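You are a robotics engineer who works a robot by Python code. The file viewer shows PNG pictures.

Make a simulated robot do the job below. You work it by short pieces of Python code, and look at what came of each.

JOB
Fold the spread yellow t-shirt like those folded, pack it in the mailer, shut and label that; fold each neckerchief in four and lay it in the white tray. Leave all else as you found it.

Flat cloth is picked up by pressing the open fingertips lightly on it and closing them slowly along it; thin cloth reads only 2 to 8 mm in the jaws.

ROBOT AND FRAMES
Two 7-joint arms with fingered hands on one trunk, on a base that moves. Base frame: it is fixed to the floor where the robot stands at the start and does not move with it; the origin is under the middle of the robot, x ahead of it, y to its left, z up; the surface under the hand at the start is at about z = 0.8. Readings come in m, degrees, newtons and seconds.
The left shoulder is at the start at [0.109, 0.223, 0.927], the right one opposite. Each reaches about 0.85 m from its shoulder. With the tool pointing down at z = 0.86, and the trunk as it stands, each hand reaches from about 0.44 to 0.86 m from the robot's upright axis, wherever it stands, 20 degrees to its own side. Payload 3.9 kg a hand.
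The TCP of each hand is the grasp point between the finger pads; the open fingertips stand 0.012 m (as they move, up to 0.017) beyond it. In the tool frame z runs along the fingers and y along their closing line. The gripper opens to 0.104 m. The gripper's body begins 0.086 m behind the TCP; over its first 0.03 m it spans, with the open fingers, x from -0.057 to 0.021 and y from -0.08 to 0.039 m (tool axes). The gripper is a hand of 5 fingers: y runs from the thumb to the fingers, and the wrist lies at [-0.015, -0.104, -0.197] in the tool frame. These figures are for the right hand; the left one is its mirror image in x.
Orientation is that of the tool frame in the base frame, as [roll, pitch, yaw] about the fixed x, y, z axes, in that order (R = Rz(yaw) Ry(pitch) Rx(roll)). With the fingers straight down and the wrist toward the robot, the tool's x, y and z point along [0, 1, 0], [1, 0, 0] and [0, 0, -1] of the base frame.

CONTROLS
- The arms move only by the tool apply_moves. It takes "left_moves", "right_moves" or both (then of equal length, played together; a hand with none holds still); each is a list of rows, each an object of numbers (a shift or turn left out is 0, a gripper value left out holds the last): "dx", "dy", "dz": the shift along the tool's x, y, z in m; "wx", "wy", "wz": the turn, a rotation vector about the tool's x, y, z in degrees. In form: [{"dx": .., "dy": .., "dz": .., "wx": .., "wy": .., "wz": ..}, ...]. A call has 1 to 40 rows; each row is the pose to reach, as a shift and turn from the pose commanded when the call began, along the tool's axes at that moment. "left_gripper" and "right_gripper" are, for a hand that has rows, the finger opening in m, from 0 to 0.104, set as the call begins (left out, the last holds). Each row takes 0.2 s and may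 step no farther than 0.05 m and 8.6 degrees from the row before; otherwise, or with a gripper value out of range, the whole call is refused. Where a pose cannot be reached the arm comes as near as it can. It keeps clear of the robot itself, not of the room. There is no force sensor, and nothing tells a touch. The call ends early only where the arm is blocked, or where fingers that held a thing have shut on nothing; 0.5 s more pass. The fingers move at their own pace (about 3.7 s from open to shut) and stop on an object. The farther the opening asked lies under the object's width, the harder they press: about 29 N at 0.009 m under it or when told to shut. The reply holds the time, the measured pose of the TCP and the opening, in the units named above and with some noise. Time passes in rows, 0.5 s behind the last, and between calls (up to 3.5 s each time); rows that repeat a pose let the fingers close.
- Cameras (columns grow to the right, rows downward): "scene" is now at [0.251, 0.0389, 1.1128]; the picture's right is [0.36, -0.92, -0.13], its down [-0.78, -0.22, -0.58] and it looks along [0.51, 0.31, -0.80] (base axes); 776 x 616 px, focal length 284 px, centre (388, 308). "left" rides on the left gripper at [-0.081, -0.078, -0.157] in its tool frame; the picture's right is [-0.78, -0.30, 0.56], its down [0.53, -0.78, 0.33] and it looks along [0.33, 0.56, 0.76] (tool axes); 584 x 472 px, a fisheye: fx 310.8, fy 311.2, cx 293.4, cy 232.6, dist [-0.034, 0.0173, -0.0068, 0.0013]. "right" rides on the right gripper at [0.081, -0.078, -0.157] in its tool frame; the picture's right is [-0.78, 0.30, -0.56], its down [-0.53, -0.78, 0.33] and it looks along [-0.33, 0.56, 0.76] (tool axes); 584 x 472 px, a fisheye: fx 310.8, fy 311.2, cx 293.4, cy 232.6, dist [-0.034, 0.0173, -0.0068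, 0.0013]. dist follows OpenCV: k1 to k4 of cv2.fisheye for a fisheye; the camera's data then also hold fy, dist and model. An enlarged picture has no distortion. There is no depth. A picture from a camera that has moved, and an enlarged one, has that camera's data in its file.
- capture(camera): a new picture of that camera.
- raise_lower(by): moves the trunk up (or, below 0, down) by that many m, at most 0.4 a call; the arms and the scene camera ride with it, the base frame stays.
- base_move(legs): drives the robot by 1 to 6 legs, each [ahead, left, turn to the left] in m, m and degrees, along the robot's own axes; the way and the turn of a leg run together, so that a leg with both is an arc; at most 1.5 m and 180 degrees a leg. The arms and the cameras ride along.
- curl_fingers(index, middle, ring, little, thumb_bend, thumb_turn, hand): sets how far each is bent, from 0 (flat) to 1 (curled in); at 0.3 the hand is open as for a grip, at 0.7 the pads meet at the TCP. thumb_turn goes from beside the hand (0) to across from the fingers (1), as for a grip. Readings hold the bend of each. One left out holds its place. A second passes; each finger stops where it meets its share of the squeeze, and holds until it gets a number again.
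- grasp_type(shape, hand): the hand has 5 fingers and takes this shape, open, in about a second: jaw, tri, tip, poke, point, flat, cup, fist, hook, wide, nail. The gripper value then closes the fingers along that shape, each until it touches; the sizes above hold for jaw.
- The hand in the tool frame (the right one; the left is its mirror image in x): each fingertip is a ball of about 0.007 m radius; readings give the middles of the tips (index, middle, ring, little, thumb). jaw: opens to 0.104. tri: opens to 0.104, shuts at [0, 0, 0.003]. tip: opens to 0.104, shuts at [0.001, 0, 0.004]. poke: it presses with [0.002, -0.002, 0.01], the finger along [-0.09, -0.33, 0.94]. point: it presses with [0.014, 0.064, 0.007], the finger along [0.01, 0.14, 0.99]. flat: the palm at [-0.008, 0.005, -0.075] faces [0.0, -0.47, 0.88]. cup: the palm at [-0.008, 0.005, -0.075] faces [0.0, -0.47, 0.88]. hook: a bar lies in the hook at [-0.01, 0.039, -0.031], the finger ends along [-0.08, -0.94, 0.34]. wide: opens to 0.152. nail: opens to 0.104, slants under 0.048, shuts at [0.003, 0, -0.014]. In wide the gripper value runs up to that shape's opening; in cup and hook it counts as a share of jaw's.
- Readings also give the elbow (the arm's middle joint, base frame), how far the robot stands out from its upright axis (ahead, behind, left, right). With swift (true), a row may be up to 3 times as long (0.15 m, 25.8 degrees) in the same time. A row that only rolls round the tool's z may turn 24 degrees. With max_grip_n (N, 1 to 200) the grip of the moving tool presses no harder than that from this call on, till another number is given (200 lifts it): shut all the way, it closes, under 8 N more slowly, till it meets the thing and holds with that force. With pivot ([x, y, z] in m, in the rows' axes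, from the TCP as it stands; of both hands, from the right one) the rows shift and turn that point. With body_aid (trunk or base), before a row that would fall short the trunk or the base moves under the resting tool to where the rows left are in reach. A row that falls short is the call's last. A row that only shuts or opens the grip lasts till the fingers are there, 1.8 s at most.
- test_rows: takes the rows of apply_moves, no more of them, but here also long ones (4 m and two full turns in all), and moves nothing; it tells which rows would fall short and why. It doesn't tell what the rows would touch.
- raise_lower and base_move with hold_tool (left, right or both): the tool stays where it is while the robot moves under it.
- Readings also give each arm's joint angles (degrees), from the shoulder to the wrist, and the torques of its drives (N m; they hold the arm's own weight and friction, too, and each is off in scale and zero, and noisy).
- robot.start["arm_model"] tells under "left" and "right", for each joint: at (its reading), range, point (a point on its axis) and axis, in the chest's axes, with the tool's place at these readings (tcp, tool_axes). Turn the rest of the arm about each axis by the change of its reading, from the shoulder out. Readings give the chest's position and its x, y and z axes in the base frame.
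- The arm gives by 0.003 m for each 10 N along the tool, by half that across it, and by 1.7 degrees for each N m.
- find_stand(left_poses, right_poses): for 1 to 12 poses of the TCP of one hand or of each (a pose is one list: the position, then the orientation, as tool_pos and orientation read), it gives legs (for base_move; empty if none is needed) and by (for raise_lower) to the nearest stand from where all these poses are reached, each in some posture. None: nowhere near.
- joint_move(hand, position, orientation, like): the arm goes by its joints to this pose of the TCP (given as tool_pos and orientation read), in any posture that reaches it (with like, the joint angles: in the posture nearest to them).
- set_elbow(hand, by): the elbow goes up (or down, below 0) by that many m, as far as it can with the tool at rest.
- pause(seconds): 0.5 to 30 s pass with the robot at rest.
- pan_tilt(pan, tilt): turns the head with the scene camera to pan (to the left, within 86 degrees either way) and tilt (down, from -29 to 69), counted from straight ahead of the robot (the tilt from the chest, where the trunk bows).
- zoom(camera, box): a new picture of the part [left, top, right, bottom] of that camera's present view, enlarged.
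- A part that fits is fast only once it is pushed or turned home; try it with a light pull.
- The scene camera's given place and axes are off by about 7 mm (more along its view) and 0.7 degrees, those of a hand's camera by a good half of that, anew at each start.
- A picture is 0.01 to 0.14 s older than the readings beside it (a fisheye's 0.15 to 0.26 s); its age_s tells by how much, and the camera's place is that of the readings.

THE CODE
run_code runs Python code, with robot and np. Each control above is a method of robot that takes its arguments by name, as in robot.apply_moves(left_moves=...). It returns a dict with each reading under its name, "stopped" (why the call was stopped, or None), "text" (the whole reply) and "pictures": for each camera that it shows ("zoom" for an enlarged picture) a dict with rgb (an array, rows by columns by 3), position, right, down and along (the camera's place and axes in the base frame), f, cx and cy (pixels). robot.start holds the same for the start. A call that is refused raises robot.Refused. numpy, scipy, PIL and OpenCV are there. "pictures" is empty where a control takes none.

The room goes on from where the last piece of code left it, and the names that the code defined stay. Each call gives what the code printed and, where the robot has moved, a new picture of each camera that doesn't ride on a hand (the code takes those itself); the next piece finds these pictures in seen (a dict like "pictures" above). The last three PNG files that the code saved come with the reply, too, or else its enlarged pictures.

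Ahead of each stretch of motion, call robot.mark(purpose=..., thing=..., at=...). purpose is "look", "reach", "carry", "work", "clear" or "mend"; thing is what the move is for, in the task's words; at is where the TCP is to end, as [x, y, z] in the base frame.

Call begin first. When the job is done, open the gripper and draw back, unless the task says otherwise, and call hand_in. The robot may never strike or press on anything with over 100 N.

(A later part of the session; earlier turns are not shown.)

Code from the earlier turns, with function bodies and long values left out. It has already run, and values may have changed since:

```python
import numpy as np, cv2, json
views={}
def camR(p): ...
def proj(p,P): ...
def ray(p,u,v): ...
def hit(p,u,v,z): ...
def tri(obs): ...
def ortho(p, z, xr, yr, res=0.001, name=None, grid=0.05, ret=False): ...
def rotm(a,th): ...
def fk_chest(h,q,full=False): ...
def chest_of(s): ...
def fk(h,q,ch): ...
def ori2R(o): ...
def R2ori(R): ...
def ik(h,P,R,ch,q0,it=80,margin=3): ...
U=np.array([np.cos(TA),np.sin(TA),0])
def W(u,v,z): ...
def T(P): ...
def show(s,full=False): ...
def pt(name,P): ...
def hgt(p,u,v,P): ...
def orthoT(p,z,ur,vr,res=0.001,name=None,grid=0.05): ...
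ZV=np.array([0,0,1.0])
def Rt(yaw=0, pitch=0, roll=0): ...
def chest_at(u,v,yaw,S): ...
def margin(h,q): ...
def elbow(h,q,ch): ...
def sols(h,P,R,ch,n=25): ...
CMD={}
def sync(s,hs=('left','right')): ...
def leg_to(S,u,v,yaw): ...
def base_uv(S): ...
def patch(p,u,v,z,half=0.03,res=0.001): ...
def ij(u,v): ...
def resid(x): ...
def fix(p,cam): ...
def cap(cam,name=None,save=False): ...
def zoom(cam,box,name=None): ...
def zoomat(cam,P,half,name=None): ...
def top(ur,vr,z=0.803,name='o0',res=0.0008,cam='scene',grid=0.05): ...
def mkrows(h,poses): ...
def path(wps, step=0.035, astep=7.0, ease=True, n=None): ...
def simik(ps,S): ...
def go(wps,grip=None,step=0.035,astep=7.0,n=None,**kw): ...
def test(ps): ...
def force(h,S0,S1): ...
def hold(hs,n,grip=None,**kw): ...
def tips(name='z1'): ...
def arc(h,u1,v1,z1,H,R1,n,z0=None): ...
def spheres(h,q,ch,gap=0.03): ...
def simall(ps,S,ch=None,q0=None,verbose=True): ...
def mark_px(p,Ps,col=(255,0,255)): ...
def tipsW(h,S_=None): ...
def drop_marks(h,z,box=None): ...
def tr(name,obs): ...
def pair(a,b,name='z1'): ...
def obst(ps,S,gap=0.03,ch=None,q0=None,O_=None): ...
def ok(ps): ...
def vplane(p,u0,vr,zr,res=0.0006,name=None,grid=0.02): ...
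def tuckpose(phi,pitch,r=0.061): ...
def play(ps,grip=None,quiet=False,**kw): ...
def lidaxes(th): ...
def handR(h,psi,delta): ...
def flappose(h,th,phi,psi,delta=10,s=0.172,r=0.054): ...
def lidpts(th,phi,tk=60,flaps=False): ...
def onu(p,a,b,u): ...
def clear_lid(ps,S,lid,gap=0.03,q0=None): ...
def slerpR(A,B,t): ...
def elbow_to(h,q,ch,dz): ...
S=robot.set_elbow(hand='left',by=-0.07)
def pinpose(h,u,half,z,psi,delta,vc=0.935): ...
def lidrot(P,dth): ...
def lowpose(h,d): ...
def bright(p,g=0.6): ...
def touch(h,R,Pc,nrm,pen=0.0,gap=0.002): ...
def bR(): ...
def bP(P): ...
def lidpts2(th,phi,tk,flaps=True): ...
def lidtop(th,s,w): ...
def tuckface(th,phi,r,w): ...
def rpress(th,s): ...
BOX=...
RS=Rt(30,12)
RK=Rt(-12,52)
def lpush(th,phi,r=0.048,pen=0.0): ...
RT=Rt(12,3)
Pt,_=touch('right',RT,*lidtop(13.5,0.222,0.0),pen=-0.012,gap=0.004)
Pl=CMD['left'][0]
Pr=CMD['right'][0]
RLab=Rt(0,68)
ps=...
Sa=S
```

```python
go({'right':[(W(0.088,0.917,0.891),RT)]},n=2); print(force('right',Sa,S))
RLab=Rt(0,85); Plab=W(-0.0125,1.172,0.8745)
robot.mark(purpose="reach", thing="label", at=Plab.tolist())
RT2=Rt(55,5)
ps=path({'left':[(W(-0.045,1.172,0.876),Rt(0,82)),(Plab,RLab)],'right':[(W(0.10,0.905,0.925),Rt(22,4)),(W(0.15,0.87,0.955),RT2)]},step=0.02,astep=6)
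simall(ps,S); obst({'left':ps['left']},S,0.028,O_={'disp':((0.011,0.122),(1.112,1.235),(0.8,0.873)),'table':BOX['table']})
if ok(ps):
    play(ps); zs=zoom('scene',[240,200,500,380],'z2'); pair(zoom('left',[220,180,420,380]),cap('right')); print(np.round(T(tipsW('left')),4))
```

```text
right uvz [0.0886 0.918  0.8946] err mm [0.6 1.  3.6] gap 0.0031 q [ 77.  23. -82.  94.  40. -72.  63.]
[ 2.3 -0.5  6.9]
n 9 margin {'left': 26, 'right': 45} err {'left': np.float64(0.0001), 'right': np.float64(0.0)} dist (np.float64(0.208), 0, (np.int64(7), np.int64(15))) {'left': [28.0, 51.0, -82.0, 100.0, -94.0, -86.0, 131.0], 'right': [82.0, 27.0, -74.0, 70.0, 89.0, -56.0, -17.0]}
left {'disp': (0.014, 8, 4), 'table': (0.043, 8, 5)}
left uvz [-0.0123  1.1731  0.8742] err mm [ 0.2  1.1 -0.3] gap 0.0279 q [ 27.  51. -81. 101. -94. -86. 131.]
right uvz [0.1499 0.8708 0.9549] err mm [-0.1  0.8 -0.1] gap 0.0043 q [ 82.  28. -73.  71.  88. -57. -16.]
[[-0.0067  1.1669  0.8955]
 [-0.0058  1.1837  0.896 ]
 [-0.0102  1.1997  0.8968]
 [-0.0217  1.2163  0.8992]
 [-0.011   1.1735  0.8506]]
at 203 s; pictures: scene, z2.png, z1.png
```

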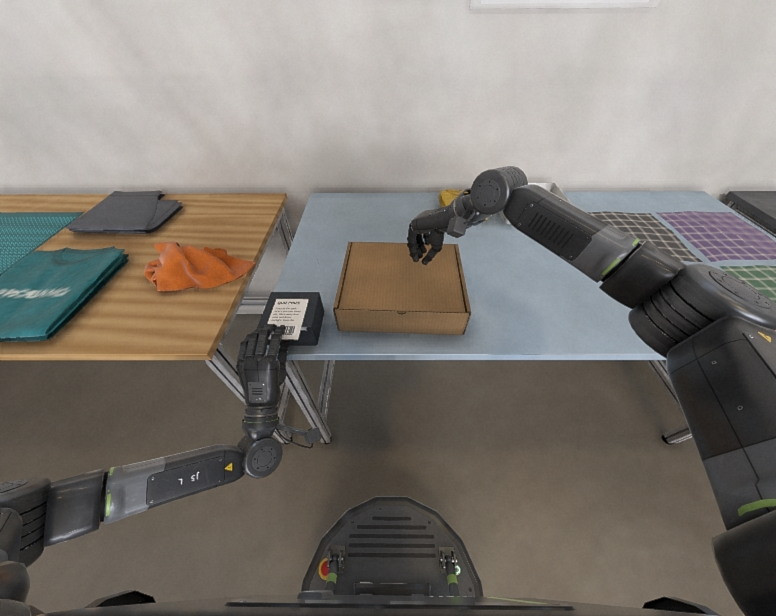

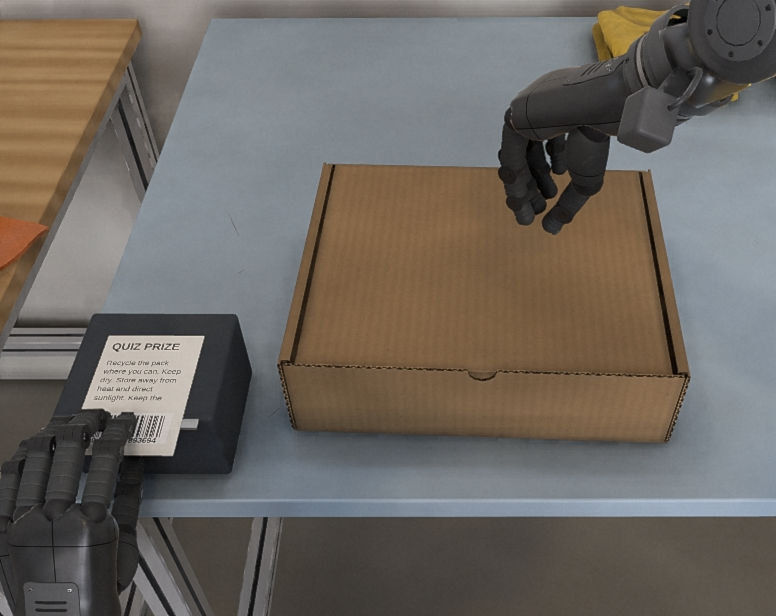

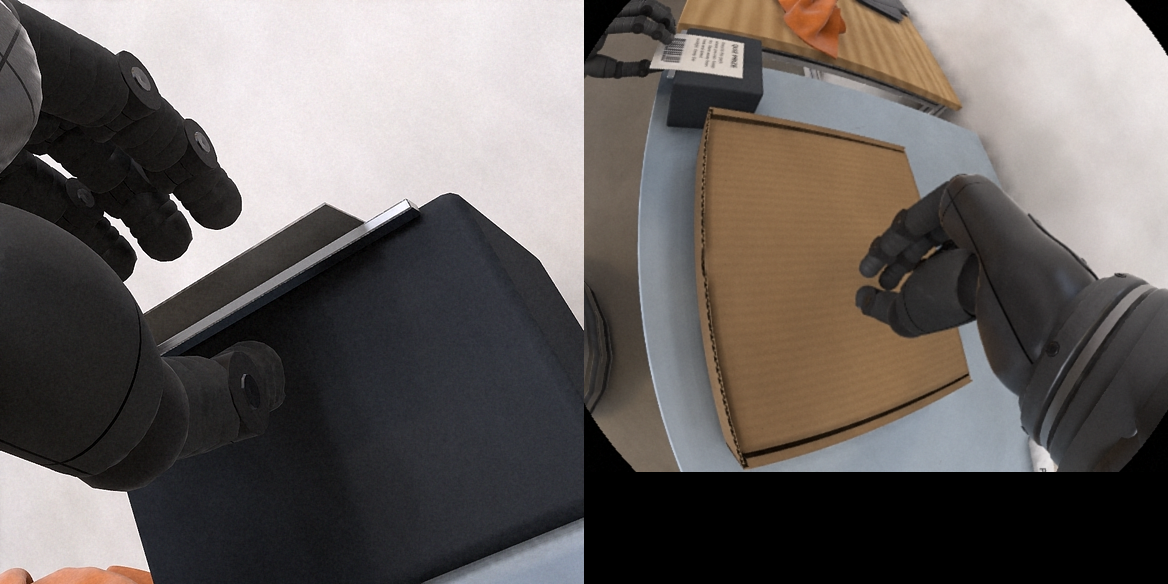

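```python
Plab=W(-0.0105,1.171,0.876)
play({'left':[(Plab,RLab)]*2},{'left':0.0},max_grip_n=10); hold(['left'],1)
print(np.round(T(tipsW('left')),4)); a=zoom('left',[220,180,420,380])
robot.mark(purpose="work", thing="label", at=W(-0.012,1.171,0.905).tolist())
Sa=S
go({'left':[(W(-0.008,1.171,0.898),Rt(0,76))]},step=0.006)
print(force('left',Sa,S)); pair(a,zoom('left',[220,180,420,380])); zoom('scene',[240,275,340,360],'z2'); zoom('right',[0,0,200,160],'z3');
```

```text
left uvz [-0.0102  1.1717  0.8761] err mm [0.3 0.7 0.1] gap 0.0031 q [ 27.  51. -81. 101. -94. -85. 131.]
left uvz [-0.0097  1.1716  0.8763] err mm [0.8 0.6 0.3] gap 0.0 q [ 28.  51. -80. 101. -94. -85. 131.]
[[-0.0042  1.1655  0.8817]
 [-0.0061  1.1831  0.8836]
 [-0.0086  1.1998  0.882 ]
 [-0.0209  1.2142  0.8819]
 [-0.007   1.1716  0.8714]]
left uvz [-0.0078  1.172   0.8976] err mm [ 0.2  1.  -0.4] gap 0.0 q [ 29.  57. -79. 113. -83. -78. 123.]
[-1.5 -0.2 -0.7]
at 206 s; pictures: scene, z1.png, z2.png, z3.png
```

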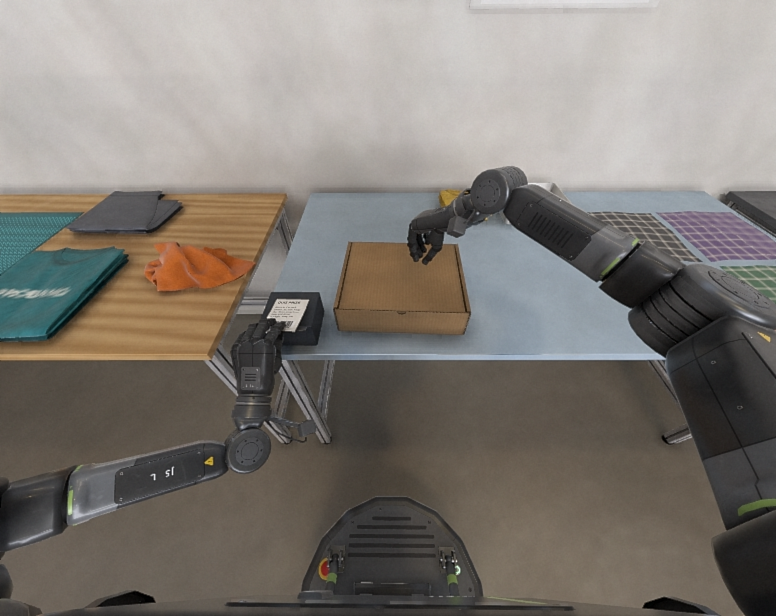

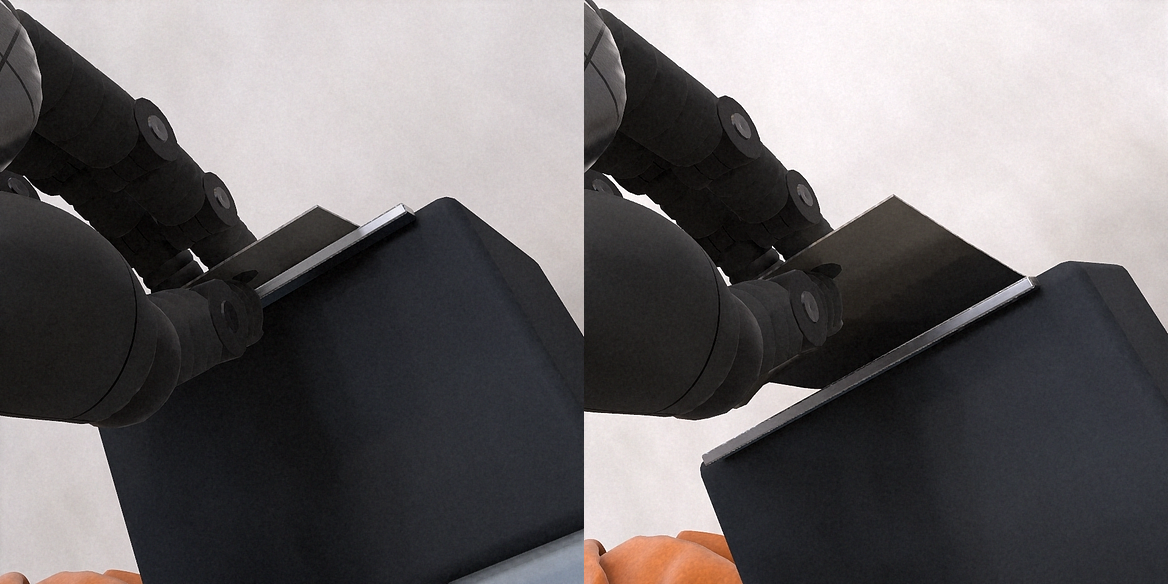

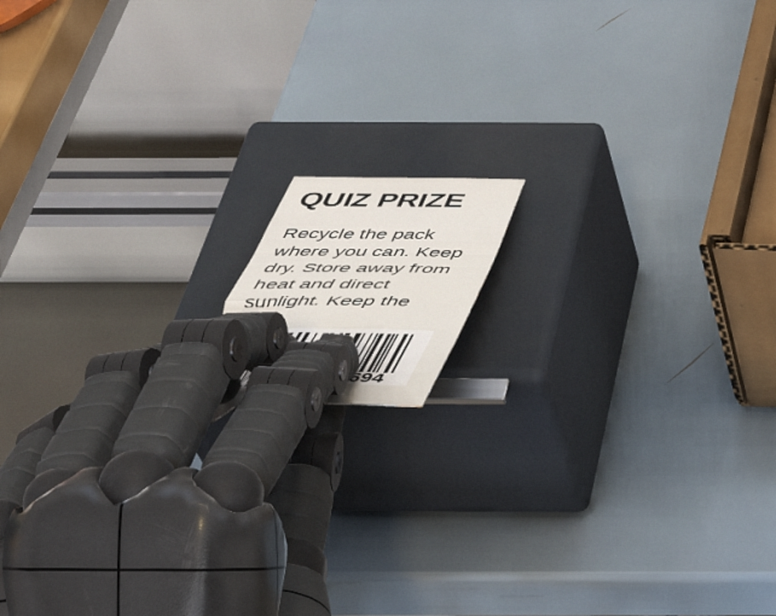

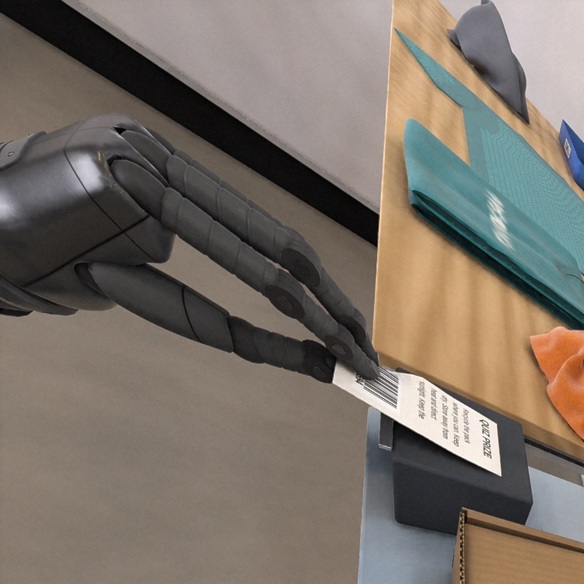

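```python
go({'left':[(W(0.002,1.171,0.925),Rt(0,72)),(W(0.016,1.171,0.955),Rt(0,72))]},step=0.01)
print(force('left',Sa,S)); zoom('left',[220,180,420,380],'z1'); zoom('scene',[240,260,340,345],'z2'); zoom('right',[0,0,200,160],'z3');
```

```text
left uvz [0.0158 1.1717 0.955 ] err mm [-0.2  0.7 -0. ] gap 0.0 q [ 35.  61. -75. 122. -70. -72. 115.]
[-2.  -0.6 -2.1]
at 208 s; pictures: scene, z1.png, z2.png, z3.png
```

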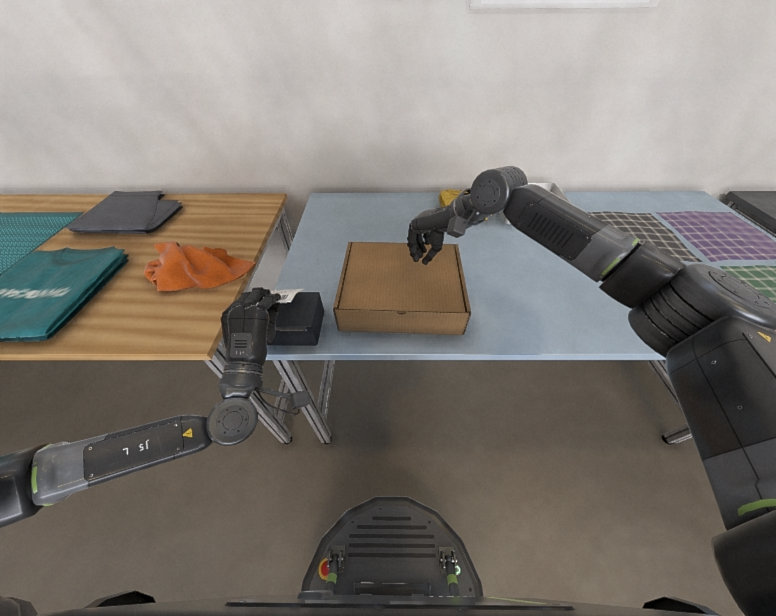

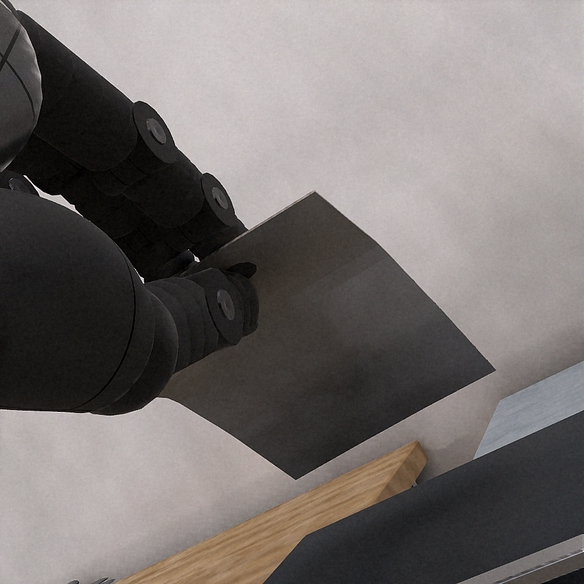

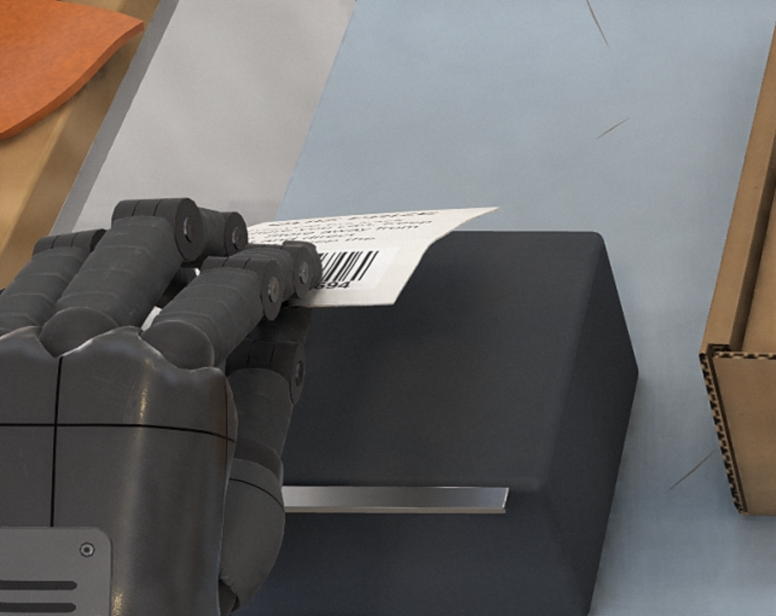

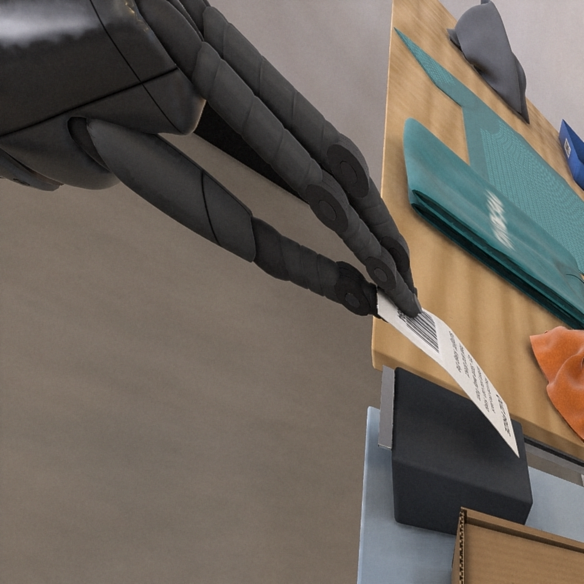

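```python
a,b,c=views['z1'],views['z2'],views['z3']
fr=tr('far R',[(a,496,371),(b,499,208),(c,519,457)]); nr=tr('near R',[(a,316,191),(b,394,305),(c,381,318)]); tr('kink R',[(a,377,240),(c,438,362)])
print('far L',onu(a,296,479,fr[0]))
zs=zoom('scene',[300,200,530,370]); 
for n,(x,y) in dict(FL=(112,386),FR=(578,402),BL=(164,161)).items(): print(n,T(hit(zs,x,y,0.884)))
print(T(S['left_tool_pos']))
```

```text
far R [0.1042 1.1387 0.8995] [0.0009 0.0006 0.0013]
near R [0.0093 1.1345 0.9575] [0.0015 0.0007 0.0019]
kink R [0.039  1.1354 0.9462] [0. 0.]
far L [0.10424575 1.2156243  0.89741561]
FL [0.05845497 1.07027747 0.884     ]
FR [0.04600224 0.76187386 0.884     ]
BL [0.31073756 1.06121857 0.884     ]
[0.01582898 1.1716568  0.955     ]
at 208 s; pictures: 401_zoom.png
```

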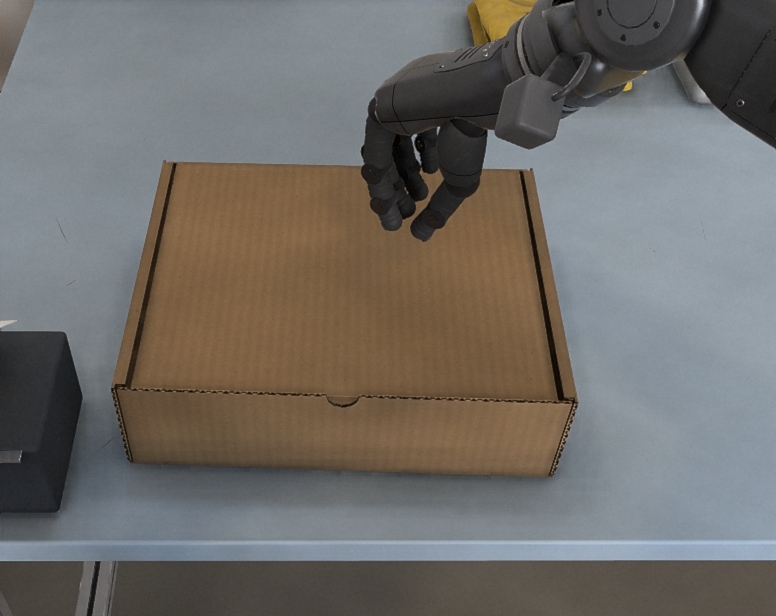

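```python
VL=0.911
Pq=W(0.114,VL,0.917); Rq=Rt(-4,58)
robot.mark(purpose="carry", thing="label", at=Pq.tolist())
RT2=Rt(62,6)
wl=[(W(0.06,1.07,0.985),Rt(-2,70)),(W(0.124,0.93,0.975),Rt(-4,68)),(W(0.127,VL,0.945),Rt(-4,66)),(Pq,Rq)]
wr=[(W(0.18,0.83,0.955),RT2),(W(0.20,0.82,0.95),RT2),(W(0.20,0.845,0.94),RT2),(W(0.195,0.885,0.925),RT2)]
ps=path({'left':wl,'right':wr},step=0.025); simall(ps,S)
CL={'body':((0.05,0.305),(0.76,1.07),(0.8,0.884)),'disp':((0.003,0.122),(1.112,1.235),(0.8,0.873)),'table':BOX['table']}
obst(ps,S,0.002,O_=CL)
q=simall(ps,S,verbose=False); simall({'right':[(W(0.195,0.912,0.893),RT2)]},S,q0=q); print(ok(ps))
```

```text
n 15 margin {'left': 21, 'right': 38} err {'left': np.float64(0.0003), 'right': np.float64(0.0002)} dist (np.float64(0.054), 14, (np.int64(0), np.int64(5))) {'left': [48.0, 15.0, -76.0, 94.0, -48.0, -68.0, 89.0], 'right': [81.0, 15.0, -70.0, 46.0, 96.0, -59.0, -41.0]}
left {'body': (0.013, 14, 6)}
right {'body': (0.029, 14, 4)}
n 1 margin {'right': 34} err {'right': np.float64(0.0001)} dist (np.float64(0.031), 0, (np.int64(10), np.int64(15))) {'right': [79.0, 11.0, -71.0, 42.0, 95.0, -56.0, -42.0]}
True
at 208 s; pictures: scene
```

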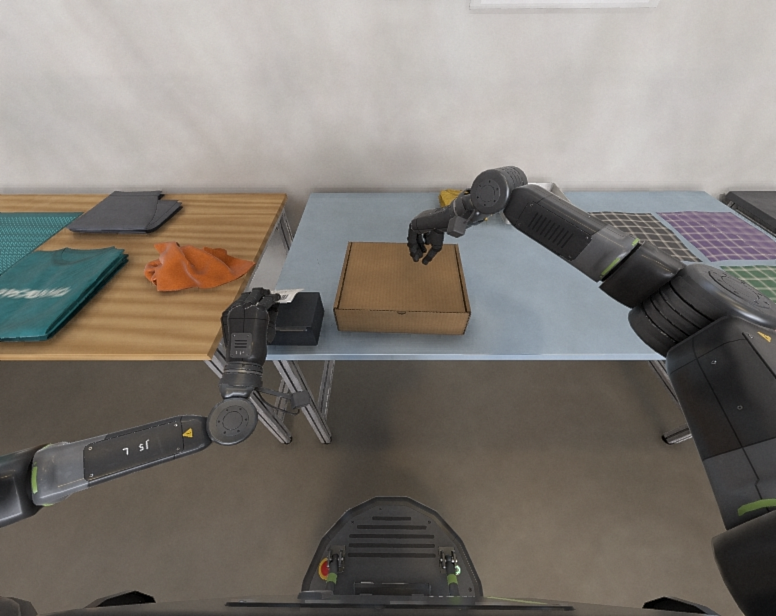

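```python
play(ps); zs=zoom('scene',[330,225,470,335],'z2'); pair(zoom('left',[220,180,460,420]),zoom('right',[120,180,400,460]))
```

```text
left uvz [0.114  0.9121 0.9167] err mm [-0.   1.1 -0.3] gap 0.0 q [ 48.  16. -76.  95. -48. -68.  89.]
right uvz [0.1957 0.885  0.9253] err mm [0.7 0.  0.3] gap 0.0043 q [ 81.  16. -70.  47.  96. -59. -40.]
at 212 s; pictures: scene, z2.png, z1.png
```

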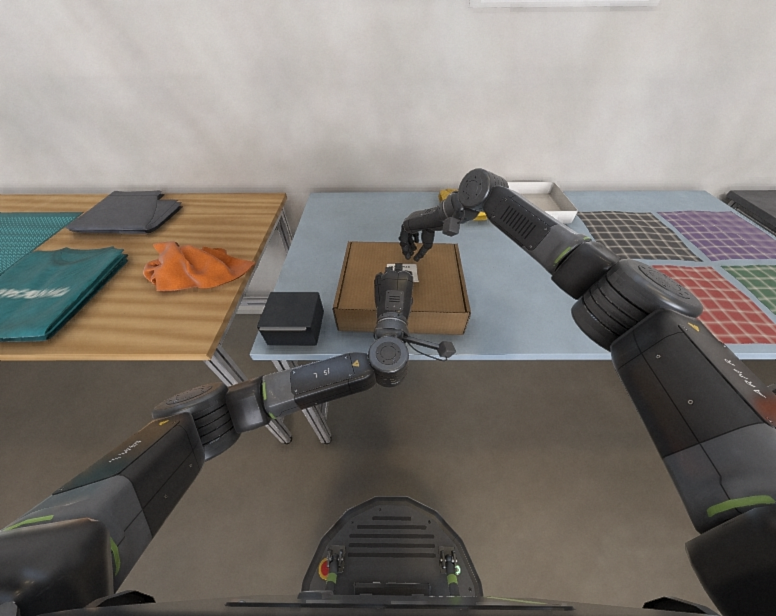

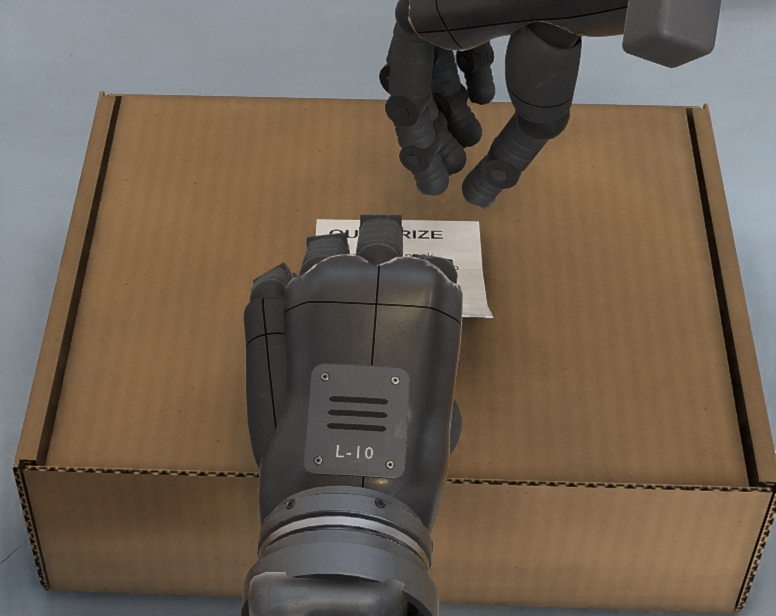

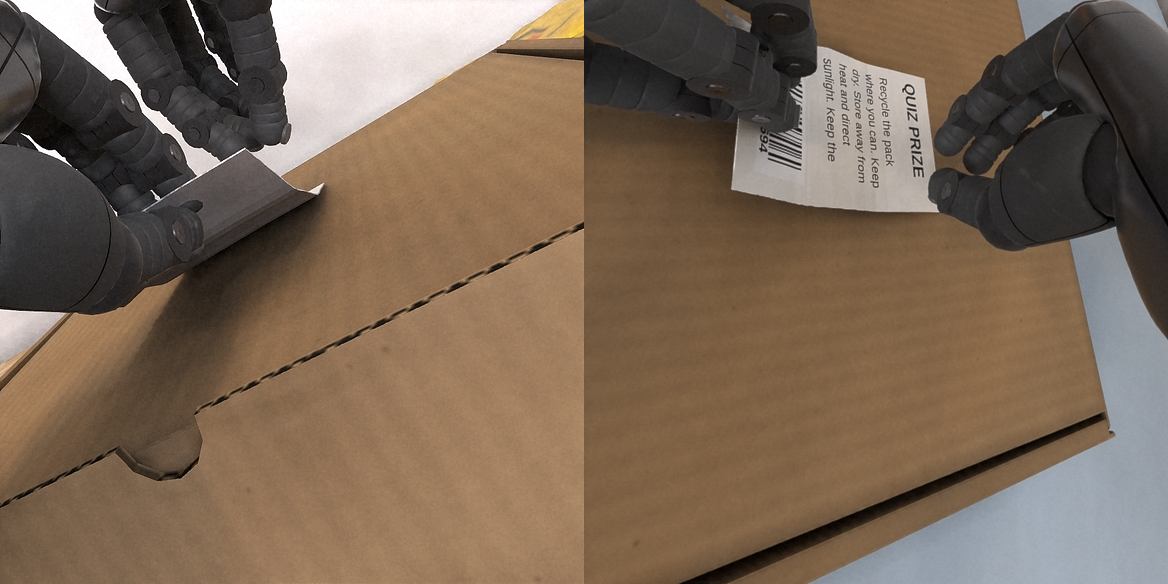

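```python
A=T(hit(zs,317,219,0.884)); B=T(hit(zs,480,222,0.884)); print(A,B)
ue=(A[0]+B[0])/2; vc=(A[1]+B[1])/2
RT2=Rt(62,2)
robot.mark(purpose="work", thing="label", at=W(ue-0.018,vc,0.891).tolist())
Sa=S
go({'right':[(W(ue-0.017,vc-0.003,0.908),RT2),(W(ue-0.018,vc,0.8905),RT2)]},step=0.012)
print(force('right',Sa,S), np.round(T(tipsW('right')),4))
robot.mark(purpose="clear", thing="label", at=W(0.03,1.0,0.95).tolist())
hold(['left'],1,{'left':0.016})
ps=path({'left':[(W(0.085,VL,0.922),Rt(-4,57)),(W(0.05,0.96,0.945),Rt(-8,52)),(W(0.04,1.04,0.98),Rt(-12,42))]},step=0.025); simall(ps,S)
if ok(ps): play(ps)
zs=zoom('scene',[330,225,470,335],'z2'); pair(cap('left'),zoom('right',[120,180,400,460]))
```

```text
[0.21148272 0.94945684 0.884     ] [0.20945244 0.87315075 0.884     ]
right uvz [0.1924 0.9121 0.8965] err mm [-0.1  0.8  6. ] gap 0.005 q [ 80.  10. -72.  40.  93. -59. -40.]
[-0.9 -2.1  9.9] [[0.1927 0.9231 0.8928]
 [0.2069 0.9152 0.8925]
 [0.2211 0.9062 0.8966]
 [0.2355 0.9014 0.9082]
 [0.1874 0.9034 0.8933]]
left uvz [0.1144 0.912  0.9168] err mm [ 0.4  1.  -0.2] gap 0.0211 q [ 48.  15. -76.  94. -48. -68.  90.]
n 9 margin {'left': 14} err {'left': np.float64(0.0002)} dist (np.float64(0.039), 0, (np.int64(10), np.int64(15))) {'left': [53.0, 47.0, -67.0, 130.0, -9.0, -66.0, 73.0]}
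left uvz [0.0402 1.0404 0.9794] err mm [ 0.2  0.4 -0.6] gap 0.018 q [ 54.  47. -68. 130.  -9. -67.  74.]
at 218 s; pictures: scene, z2.png, z1.png
```

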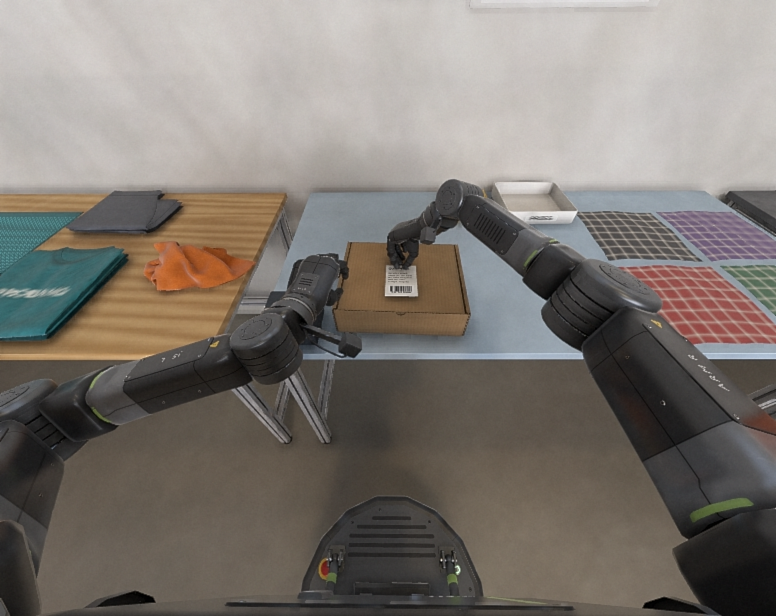

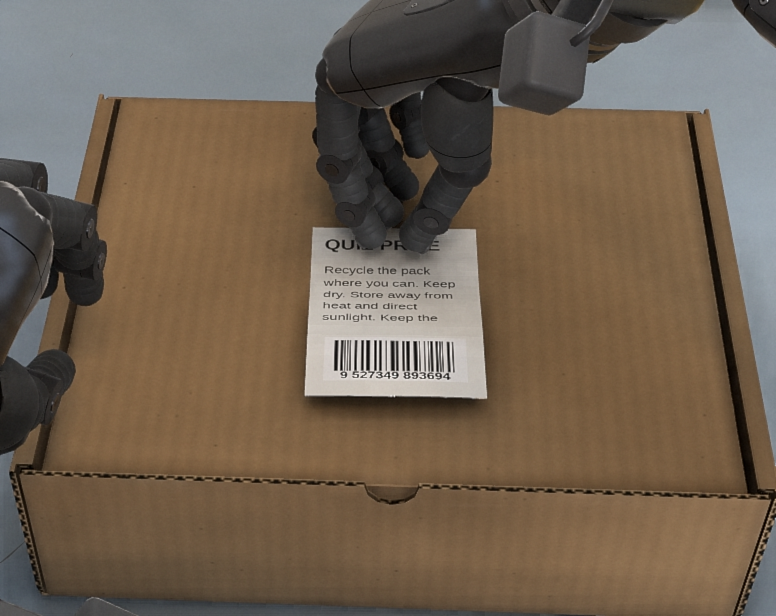

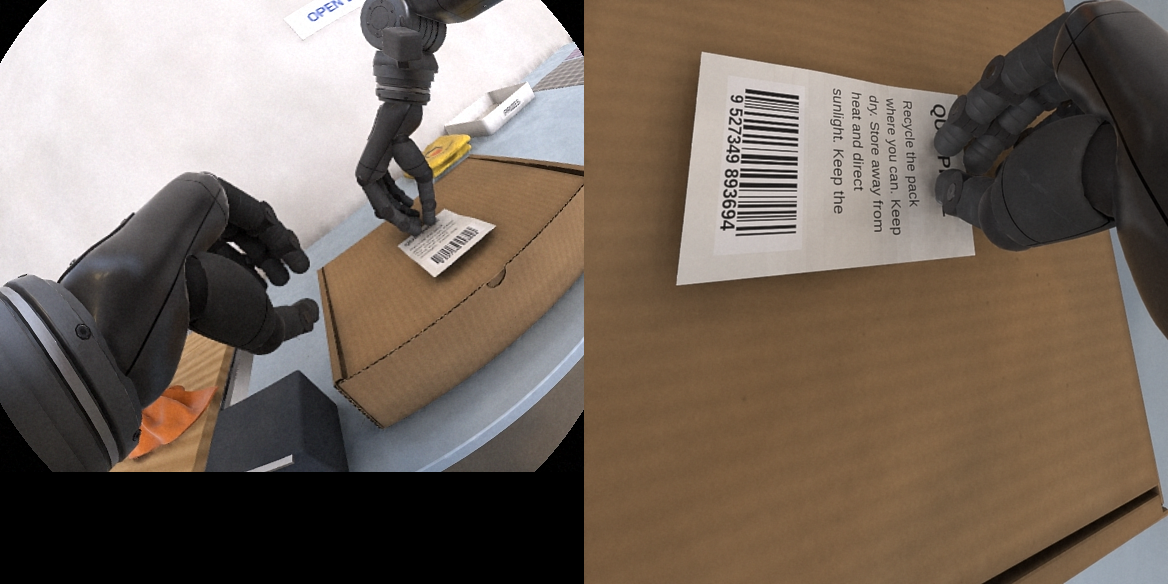

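```python
robot.mark(purpose="work", thing="label", at=W(0.104,0.9135,0.891).tolist())
RD=Rt(84,2); rows=[]; prev=T(CMD['right'][0]); Rp=CMD['right'][1]
for k,u in enumerate([0.168,0.146,0.124,0.103]):
    v=0.911+(0.19-u)*0.035; zt=0.8905-0.0004*k; R=slerpR(Rp,RD,min(1,(k+1)/1.5)); up=0.905+(0.003*k)
    rows+=[(W(prev[0]-0.004,prev[1],up-0.002),slerpR(Rp if k==0 else rows[-1][1],R,0.4)),(W(u+0.003,v,up),slerpR(Rp if k==0 else rows[-1][1],R,0.85)),(W(u,v,zt+0.002),R),(W(u,v,zt),R),(W(u,v,zt),R)]
    prev=np.array([u,v,zt])
ps={'right':rows}; simall(ps,S)
if ok(ps):
    play(ps,{'right':0.028}); print(np.round(T(tipsW('right')),4)); zs=zoom('scene',[330,225,470,335],'z2'); pair(zoom('left',[360,170,520,330]),zoom('right',[120,180,400,460]))
```

```text
n 20 margin {'right': 30} err {'right': np.float64(0.0002)} dist (np.float64(0.078), 16, (np.int64(0), np.int64(10))) {'right': [76.0, 19.0, -70.0, 62.0, 98.0, -67.0, -49.0]}
right uvz [0.1031 0.9153 0.8951] err mm [0.1 1.2 5.8] gap 0.0288 q [ 76.  19. -71.  63.  98. -66. -49.]
[[0.0996 0.9371 0.8914]
 [0.117  0.9346 0.8918]
 [0.1335 0.9343 0.8958]
 [0.1483 0.9345 0.9084]
 [0.1006 0.8933 0.8911]]
at 222 s; pictures: scene, z2.png, z1.png
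```

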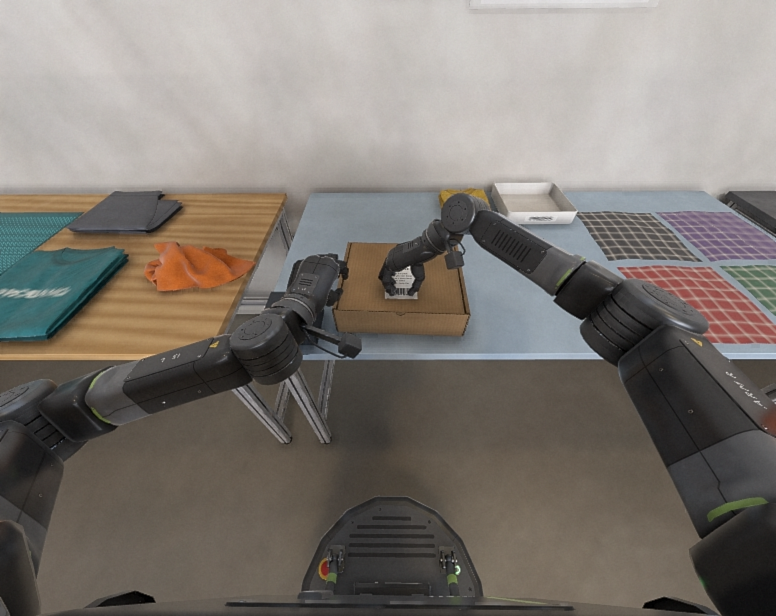

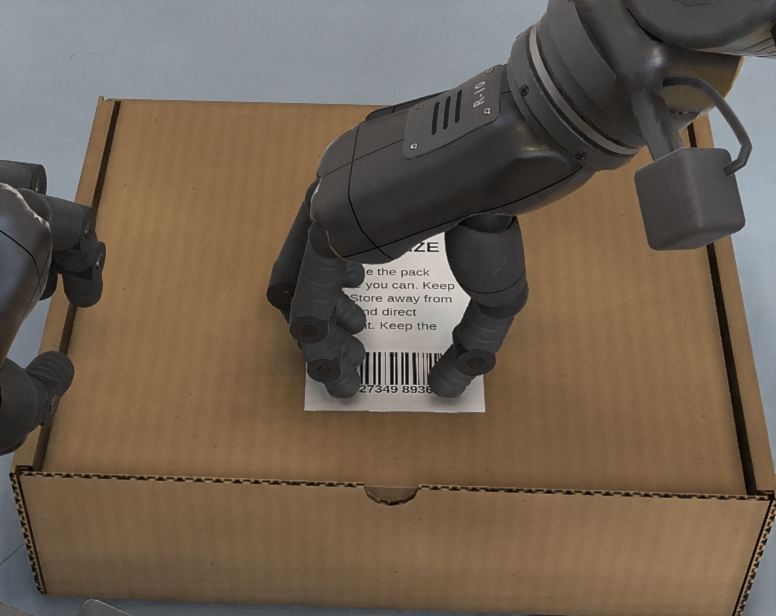

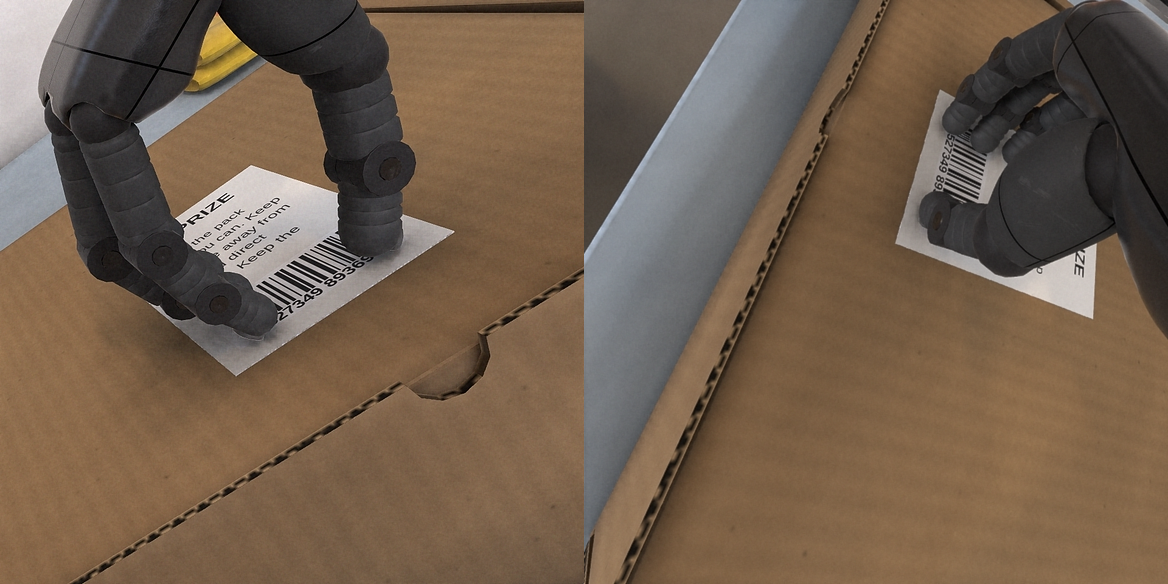

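```python
robot.mark(purpose="clear", thing="mailer", at=W(0.04,0.80,0.97).tolist())
ps=path({'right':[(W(0.098,0.905,0.925),Rt(80,3)),(W(0.04,0.80,0.97),Rt(4,10))],'left':[(W(0.04,1.05,0.98),Rt(-10,36)),(W(0.04,1.078,0.97),Rt(-4,10))]},step=0.035,astep=8)
simall(ps,S)
if ok(ps):
    play(ps); zs=zoom('scene',[320,230,480,345],'z2'); pl=cap('left'); pr=cap('right'); pair(pl,pr)
```

```text
n 12 margin {'right': 25, 'left': 14} err {'right': np.float64(0.0), 'left': np.float64(0.0001)} dist (np.float64(0.075), 11, (np.int64(15), np.int64(15))) {'right': [79.0, 45.0, -76.0, 119.0, 40.0, -81.0, 69.0], 'left': [68.0, 43.0, -63.0, 120.0, 37.0, -85.0, 62.0]}
right uvz [0.0399 0.8009 0.9696] err mm [-0.1  0.9 -0.4] gap 0.0257 q [ 79.  45. -76. 120.  40. -82.  70.]
left uvz [0.0392 1.0794 0.9699] err mm [-0.8  1.4 -0.1] gap 0.018 q [ 68.  44. -63. 120.  37. -85.  62.]
at 226 s; pictures: scene, z2.png, z1.png
```

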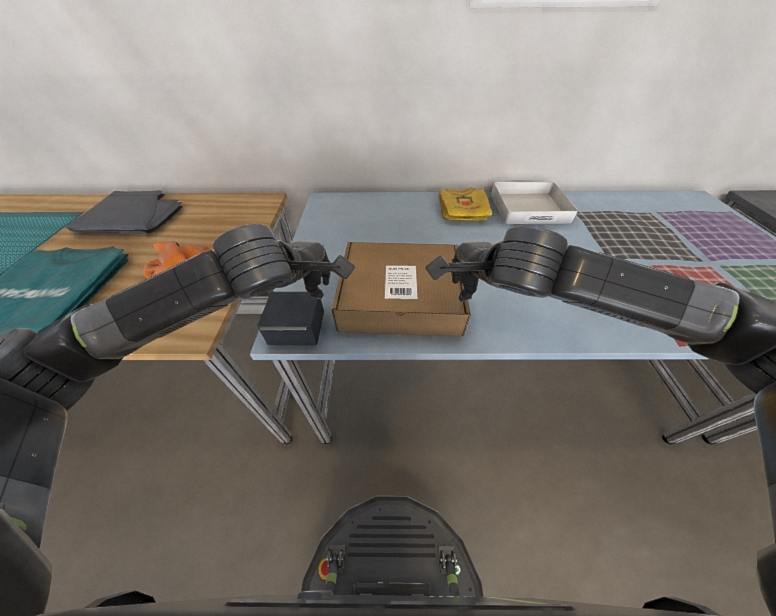

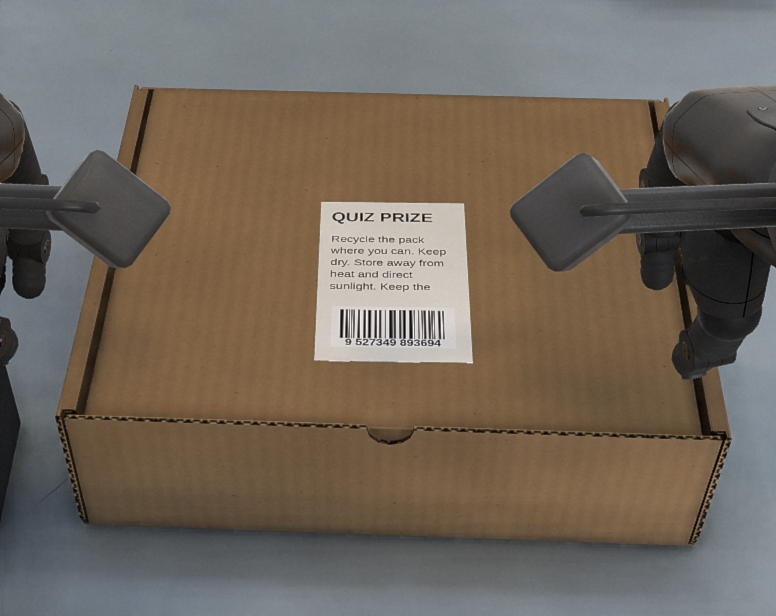

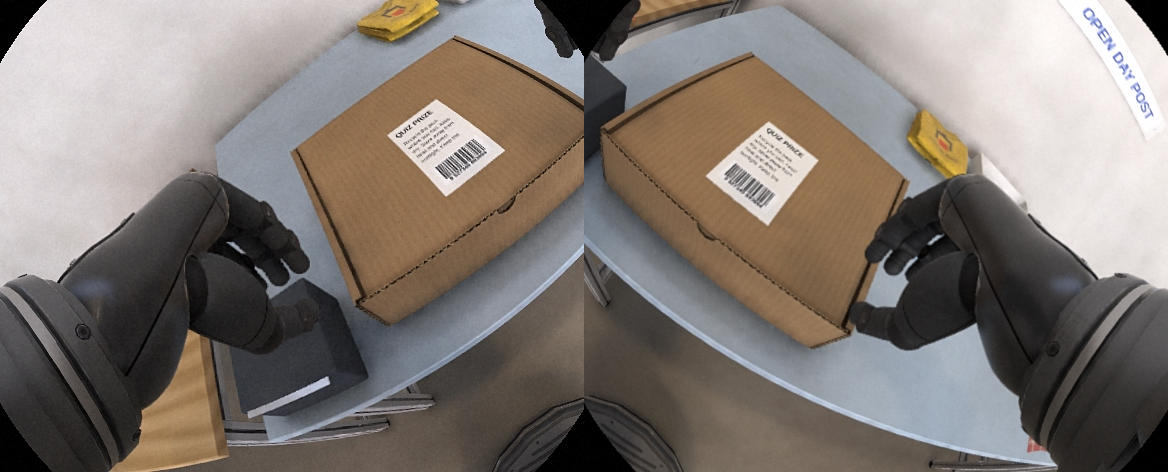

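```python
tr('near L',[(zs,314,360),(pl,446,196),(pr,123,176)]); tr('near R',[(zs,473,363),(pl,491,143),(pr,185,226)]); tr('far L',[(zs,321,202),(pl,388,134),(pr,186,121)]); tr('far R',[(zs,464,203),(pl,435,99),(pr,234,158)])
views['tray_b']=zoom('scene',[480,170,590,240])
robot.mark(purpose="reach", thing="red neckerchief", at=W(0.16,0.255,0.97).tolist())
S=robot.base_move(legs=[leg_to(S,-0.35,0.12,0)]); show(S); sync(S); print(base_uv(S))
S=robot.grasp_type(shape='tip',hand='right'); show(S,True)
pr=cap('right'); pl=cap('left'); pair(pl,pr)
```

```text
near L [0.0941 0.9538 0.8782] [0.0003 0.0006 0.0007]
near R [0.109  0.8759 0.8646] [0.0029 0.0081 0.0052]
far L [0.2064 0.9515 0.8833] [0.0012 0.0005 0.0013]
far R [0.2063 0.877  0.883 ] [0.0016 0.0005 0.0016]
t 230.5 stopped None []
left uvz [0.162  0.2576 0.9693] ori [170.1, -0.1, 95.2] gap 0.018 q [68.5, 43.5, -62.9, 120.1, 36.8, -85.5, 61.7]
right uvz [ 0.1664 -0.0208  0.9697] ori [169.9, 0.0, 103.1] gap 0.0257 q [78.9, 44.8, -75.7, 120.0, 39.4, -81.4, 69.7]
base [-0.0274, 0.0542, 9.2] chest [-0.0394, 0.0527, 1.1594] [0.9854, 0.1621, -0.0522] travel [-0.274, 0.117] head [0.1, 45.0]
[-0.3442  0.1056  0.8   ]
t 231.4 stopped None []
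left uvz [0.1623 0.2563 0.9695] ori [170.1, -0.2, 95.1] gap 0.018 q [68.5, 43.5, -62.9, 120.1, 36.8, -85.5, 61.7]
   bend [0.64, 0.64, 0.65, 0.64, 0.63, 1.0] tips [[-0.0053, 0.0149, 0.0038], [0.0116, 0.0154, 0.0042], [0.0271, 0.014, 0.0008], [0.0422, 0.018, -0.0125], [-0.0003, -0.0164, 0.0026]] tq [12.97, 1.67, 6.21, 1.72, -0.75, 0.47, 0.06]
right uvz [ 0.1667 -0.0221  0.9693] ori [169.9, 0.0, 103.0] gap 0.0942 q [78.9, 44.8, -75.7, 120.0, 39.4, -81.4, 69.7]
   bend [0.31, 0.9, 0.93, 0.93, 0.33, 0.98] tips [[0.0005, 0.0576, 0.002], [-0.0098, -0.0032, -0.0432], [-0.0247, -0.0066, -0.0514], [-0.0359, -0.0091, -0.0564], [-0.0002, -0.0577, 0.0021]] tq [12.07, -1.44, 5.79, 1.19, -0.93, 0.34, 0.05]
base [-0.0273, 0.0541, 9.2] chest [-0.0389, 0.0516, 1.1594] [0.9854, 0.1621, -0.0523] travel [-0.274, 0.117] head [0.1, 45.0]
at 232 s; pictures: scene, z1.png
```

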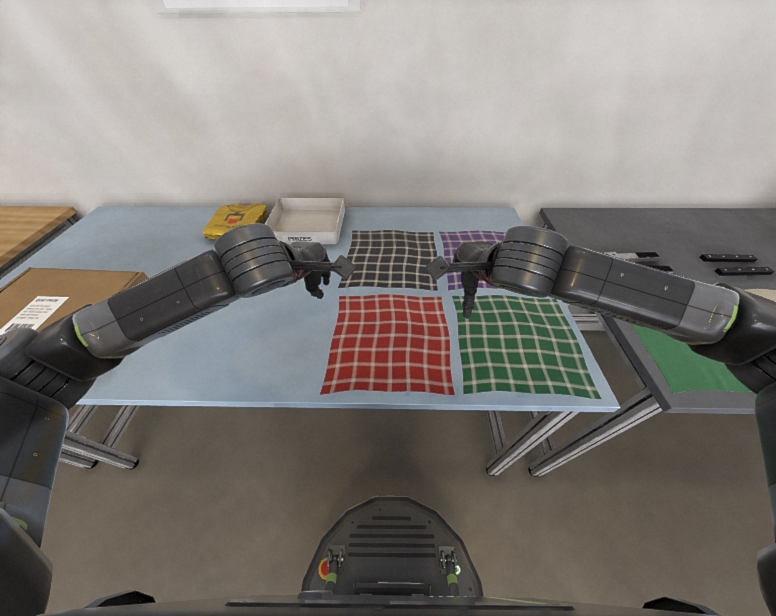

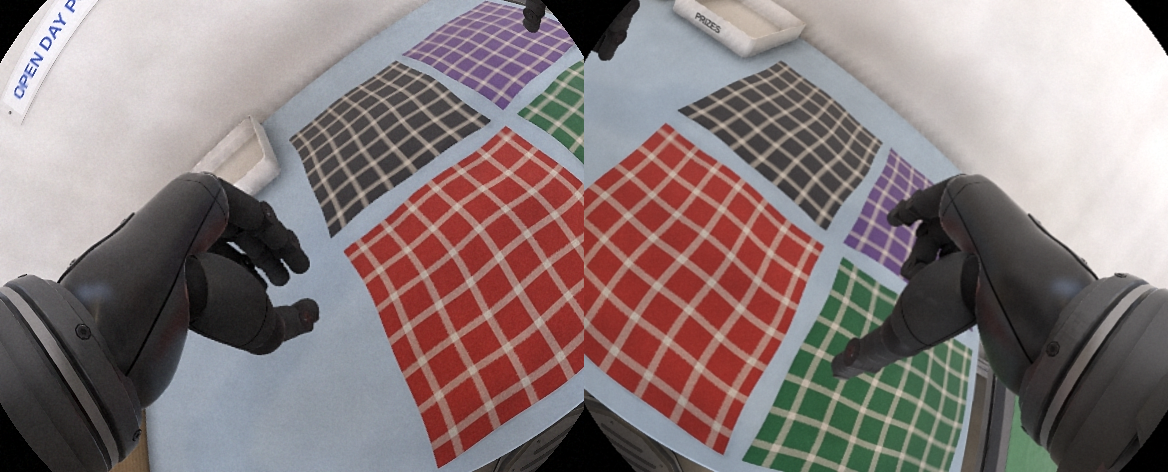

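```python
p=cap('scene','s0',save=True)
top((-0.05,0.8),(-0.4,0.6),name='o0',res=0.001)
import inspect
```

```text
at 232 s; pictures: s0.png, o0.png
```

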